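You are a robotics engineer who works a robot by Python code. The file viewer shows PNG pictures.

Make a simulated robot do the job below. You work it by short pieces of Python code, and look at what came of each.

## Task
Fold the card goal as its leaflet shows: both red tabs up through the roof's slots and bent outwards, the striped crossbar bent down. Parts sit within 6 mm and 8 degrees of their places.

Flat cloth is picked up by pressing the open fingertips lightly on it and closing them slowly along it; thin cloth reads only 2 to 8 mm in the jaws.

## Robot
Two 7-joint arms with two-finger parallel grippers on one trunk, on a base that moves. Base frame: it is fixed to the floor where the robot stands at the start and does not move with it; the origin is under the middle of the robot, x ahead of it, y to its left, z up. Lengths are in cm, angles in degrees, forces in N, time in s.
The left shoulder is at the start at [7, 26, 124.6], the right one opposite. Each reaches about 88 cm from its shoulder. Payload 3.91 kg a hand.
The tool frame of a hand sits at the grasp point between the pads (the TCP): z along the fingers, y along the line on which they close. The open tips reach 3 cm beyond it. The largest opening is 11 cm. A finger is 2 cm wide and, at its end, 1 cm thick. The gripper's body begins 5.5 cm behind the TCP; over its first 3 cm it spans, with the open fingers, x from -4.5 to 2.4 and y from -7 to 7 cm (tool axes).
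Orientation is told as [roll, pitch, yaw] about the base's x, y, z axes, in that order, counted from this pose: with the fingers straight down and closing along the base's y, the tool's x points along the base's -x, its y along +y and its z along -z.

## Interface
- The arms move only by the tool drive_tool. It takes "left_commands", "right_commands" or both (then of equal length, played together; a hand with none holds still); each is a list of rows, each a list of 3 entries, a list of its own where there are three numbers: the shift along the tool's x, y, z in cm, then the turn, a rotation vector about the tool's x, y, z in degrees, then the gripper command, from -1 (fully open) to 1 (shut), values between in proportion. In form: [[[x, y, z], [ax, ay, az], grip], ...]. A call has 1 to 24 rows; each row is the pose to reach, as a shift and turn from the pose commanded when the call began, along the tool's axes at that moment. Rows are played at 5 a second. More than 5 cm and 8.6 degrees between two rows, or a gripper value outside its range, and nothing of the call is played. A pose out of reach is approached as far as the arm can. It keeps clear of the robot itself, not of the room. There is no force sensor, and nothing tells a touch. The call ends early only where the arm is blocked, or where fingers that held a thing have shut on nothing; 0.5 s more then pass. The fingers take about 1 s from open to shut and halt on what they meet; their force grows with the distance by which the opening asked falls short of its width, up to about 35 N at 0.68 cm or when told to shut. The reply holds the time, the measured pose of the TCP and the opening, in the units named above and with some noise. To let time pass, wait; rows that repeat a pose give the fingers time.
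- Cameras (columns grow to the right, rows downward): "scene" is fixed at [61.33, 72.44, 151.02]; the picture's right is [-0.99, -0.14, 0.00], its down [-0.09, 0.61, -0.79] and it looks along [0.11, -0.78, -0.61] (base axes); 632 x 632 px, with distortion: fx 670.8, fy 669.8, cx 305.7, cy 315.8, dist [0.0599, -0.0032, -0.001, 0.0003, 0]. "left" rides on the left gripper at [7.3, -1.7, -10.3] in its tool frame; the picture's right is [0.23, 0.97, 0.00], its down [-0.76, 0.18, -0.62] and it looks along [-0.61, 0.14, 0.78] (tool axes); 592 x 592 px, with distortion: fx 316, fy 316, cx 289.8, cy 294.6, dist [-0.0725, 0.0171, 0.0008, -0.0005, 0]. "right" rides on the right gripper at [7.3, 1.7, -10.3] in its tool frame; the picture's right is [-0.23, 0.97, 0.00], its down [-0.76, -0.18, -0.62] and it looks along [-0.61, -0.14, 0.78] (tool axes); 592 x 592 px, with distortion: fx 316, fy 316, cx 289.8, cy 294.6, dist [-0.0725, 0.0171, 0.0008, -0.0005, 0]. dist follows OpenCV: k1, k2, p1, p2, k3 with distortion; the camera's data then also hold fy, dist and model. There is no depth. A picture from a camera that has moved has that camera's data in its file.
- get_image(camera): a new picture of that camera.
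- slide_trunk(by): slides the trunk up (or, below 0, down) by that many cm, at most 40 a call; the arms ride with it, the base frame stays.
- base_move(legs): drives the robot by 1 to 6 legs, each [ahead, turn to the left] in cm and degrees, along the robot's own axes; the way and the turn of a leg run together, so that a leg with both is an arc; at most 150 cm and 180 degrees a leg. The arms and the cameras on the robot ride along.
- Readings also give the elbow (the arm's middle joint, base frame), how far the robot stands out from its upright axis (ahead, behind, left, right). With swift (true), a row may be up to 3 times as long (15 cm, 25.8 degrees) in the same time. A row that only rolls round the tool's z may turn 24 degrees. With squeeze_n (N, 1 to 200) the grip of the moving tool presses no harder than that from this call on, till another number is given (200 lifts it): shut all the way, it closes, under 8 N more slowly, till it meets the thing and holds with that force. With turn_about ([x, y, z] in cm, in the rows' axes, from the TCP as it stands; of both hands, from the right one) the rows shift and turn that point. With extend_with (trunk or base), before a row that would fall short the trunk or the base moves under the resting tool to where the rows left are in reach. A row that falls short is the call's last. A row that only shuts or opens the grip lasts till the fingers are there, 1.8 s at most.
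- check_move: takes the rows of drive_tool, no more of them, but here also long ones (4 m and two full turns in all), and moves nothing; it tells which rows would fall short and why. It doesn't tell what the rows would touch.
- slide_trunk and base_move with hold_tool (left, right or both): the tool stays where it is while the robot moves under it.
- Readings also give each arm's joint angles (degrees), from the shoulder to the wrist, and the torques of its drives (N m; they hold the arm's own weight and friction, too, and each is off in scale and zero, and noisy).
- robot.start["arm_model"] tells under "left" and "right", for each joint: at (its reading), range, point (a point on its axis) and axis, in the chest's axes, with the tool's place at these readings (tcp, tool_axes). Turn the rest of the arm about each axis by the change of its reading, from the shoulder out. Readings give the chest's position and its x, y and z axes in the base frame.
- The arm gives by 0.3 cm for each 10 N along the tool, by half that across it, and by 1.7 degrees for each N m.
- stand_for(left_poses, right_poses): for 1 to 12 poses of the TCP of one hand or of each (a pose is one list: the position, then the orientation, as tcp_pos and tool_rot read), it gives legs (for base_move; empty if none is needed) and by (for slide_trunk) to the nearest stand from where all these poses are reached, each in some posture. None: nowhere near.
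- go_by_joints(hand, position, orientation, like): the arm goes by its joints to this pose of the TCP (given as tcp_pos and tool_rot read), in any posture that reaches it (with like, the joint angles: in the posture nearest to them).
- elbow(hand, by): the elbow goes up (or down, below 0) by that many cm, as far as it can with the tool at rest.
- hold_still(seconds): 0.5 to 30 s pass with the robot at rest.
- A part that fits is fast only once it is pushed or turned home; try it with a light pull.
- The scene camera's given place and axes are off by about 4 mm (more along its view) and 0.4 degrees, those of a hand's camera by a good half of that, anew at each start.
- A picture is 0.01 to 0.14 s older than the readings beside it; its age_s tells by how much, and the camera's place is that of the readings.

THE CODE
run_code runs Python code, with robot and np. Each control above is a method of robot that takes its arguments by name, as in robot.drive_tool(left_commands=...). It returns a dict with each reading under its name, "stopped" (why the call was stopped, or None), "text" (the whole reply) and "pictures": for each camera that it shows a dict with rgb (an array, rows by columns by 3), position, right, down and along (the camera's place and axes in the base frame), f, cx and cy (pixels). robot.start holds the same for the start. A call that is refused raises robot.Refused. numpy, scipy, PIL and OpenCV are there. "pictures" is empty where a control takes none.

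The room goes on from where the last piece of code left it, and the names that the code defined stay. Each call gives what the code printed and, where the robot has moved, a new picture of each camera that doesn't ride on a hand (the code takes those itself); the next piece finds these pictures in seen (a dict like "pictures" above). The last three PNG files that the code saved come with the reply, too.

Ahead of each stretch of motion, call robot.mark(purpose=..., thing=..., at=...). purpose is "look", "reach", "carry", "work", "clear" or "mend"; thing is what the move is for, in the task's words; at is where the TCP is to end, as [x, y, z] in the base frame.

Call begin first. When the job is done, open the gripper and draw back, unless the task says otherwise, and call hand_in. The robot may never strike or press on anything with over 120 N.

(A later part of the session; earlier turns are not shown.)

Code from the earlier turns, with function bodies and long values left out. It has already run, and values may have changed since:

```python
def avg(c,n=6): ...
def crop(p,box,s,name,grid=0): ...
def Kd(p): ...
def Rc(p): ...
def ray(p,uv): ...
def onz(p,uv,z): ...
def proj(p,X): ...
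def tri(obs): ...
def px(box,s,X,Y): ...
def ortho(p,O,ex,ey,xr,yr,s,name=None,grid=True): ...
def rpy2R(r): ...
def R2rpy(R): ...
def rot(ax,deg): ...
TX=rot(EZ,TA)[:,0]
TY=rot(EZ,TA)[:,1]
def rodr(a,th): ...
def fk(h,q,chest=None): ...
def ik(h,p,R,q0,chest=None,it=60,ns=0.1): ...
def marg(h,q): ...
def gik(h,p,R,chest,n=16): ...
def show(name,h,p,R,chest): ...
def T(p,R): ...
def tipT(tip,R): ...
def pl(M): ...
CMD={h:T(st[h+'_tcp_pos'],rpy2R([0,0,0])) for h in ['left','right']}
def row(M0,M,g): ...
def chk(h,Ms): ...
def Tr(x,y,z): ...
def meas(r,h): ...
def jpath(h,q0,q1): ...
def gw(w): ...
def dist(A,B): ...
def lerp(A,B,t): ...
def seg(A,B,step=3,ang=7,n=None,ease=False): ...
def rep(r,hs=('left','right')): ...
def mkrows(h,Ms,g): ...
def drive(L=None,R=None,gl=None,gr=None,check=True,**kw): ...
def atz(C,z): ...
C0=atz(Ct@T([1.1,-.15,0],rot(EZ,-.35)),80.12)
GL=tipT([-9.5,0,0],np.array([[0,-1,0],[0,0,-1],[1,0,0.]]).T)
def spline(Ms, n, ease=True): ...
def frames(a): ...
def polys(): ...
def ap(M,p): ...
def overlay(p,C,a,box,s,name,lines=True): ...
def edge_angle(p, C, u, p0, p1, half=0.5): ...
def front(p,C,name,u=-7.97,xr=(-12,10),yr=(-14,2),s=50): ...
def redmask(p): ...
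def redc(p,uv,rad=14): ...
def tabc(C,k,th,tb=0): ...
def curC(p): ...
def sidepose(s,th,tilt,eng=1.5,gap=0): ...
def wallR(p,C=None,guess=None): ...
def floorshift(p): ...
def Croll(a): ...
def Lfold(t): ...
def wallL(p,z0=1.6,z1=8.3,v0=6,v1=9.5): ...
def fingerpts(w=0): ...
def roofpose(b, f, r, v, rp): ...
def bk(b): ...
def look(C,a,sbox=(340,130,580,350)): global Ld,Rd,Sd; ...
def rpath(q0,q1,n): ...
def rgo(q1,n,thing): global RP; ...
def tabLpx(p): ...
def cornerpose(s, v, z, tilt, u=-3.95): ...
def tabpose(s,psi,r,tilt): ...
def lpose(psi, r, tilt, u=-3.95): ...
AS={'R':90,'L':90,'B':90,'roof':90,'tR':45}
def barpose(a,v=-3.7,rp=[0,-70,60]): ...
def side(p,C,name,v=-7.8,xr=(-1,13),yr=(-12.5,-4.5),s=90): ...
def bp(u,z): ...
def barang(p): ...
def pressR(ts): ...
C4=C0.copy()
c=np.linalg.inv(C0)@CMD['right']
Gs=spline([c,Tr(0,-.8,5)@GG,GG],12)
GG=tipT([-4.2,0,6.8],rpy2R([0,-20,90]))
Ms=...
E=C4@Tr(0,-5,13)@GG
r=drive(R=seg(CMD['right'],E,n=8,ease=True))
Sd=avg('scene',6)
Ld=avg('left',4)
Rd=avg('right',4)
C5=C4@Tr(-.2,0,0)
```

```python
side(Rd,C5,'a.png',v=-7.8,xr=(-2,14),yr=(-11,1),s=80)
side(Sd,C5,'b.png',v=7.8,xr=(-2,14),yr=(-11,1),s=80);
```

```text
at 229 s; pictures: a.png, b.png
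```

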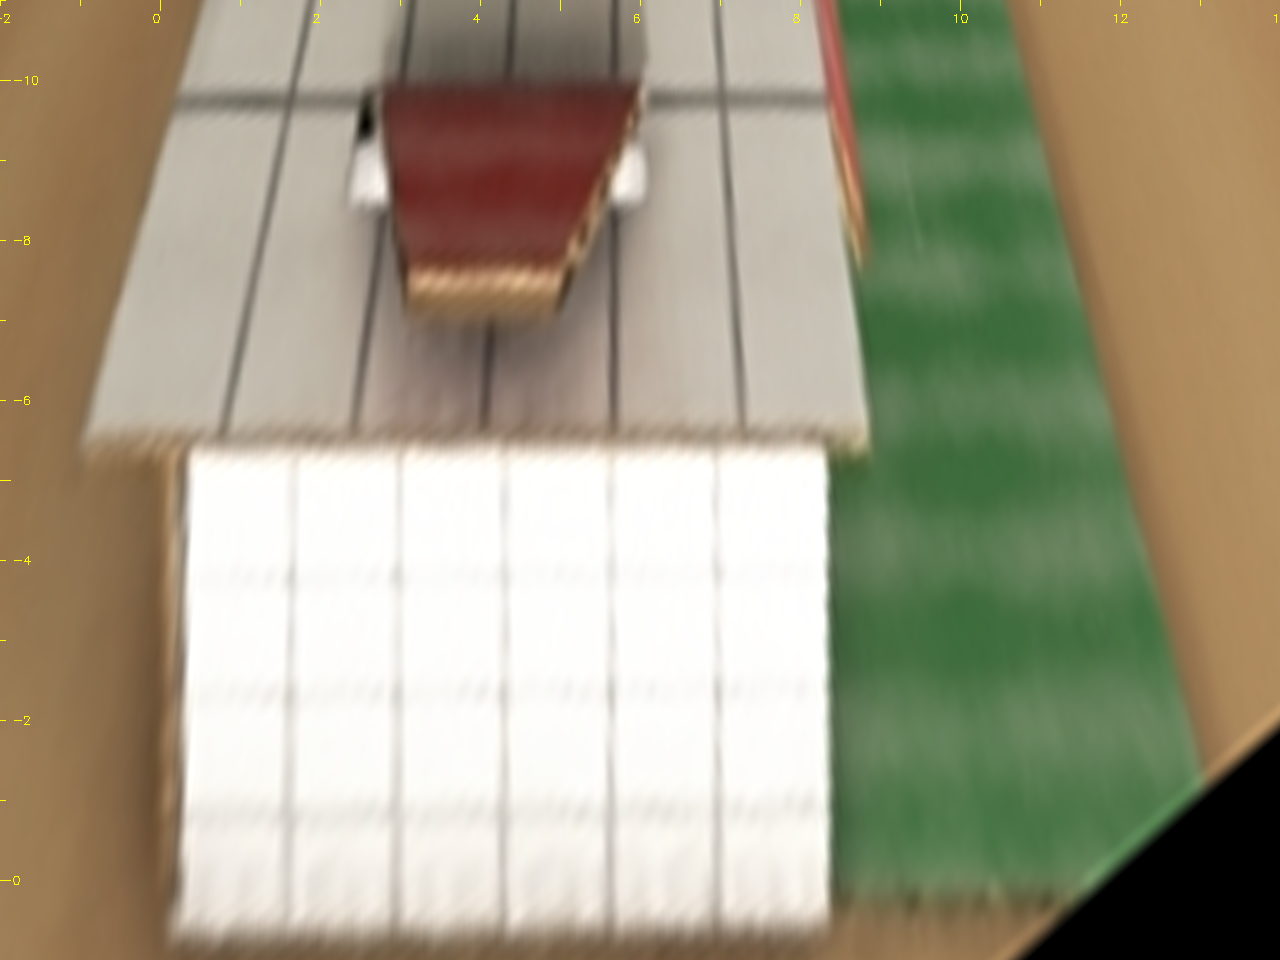

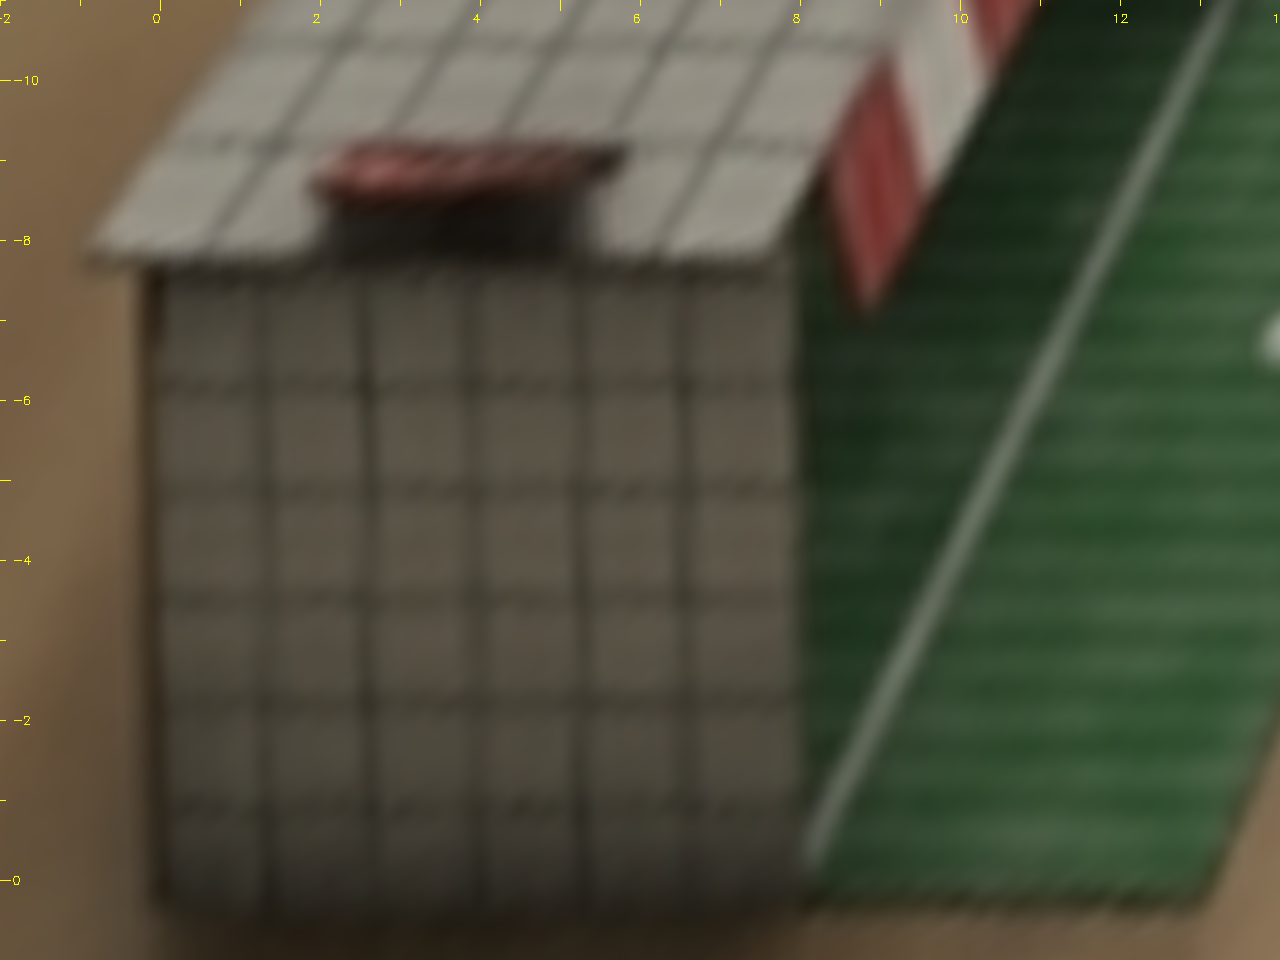

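Request:
hand_in()

```text
Handed in.
```

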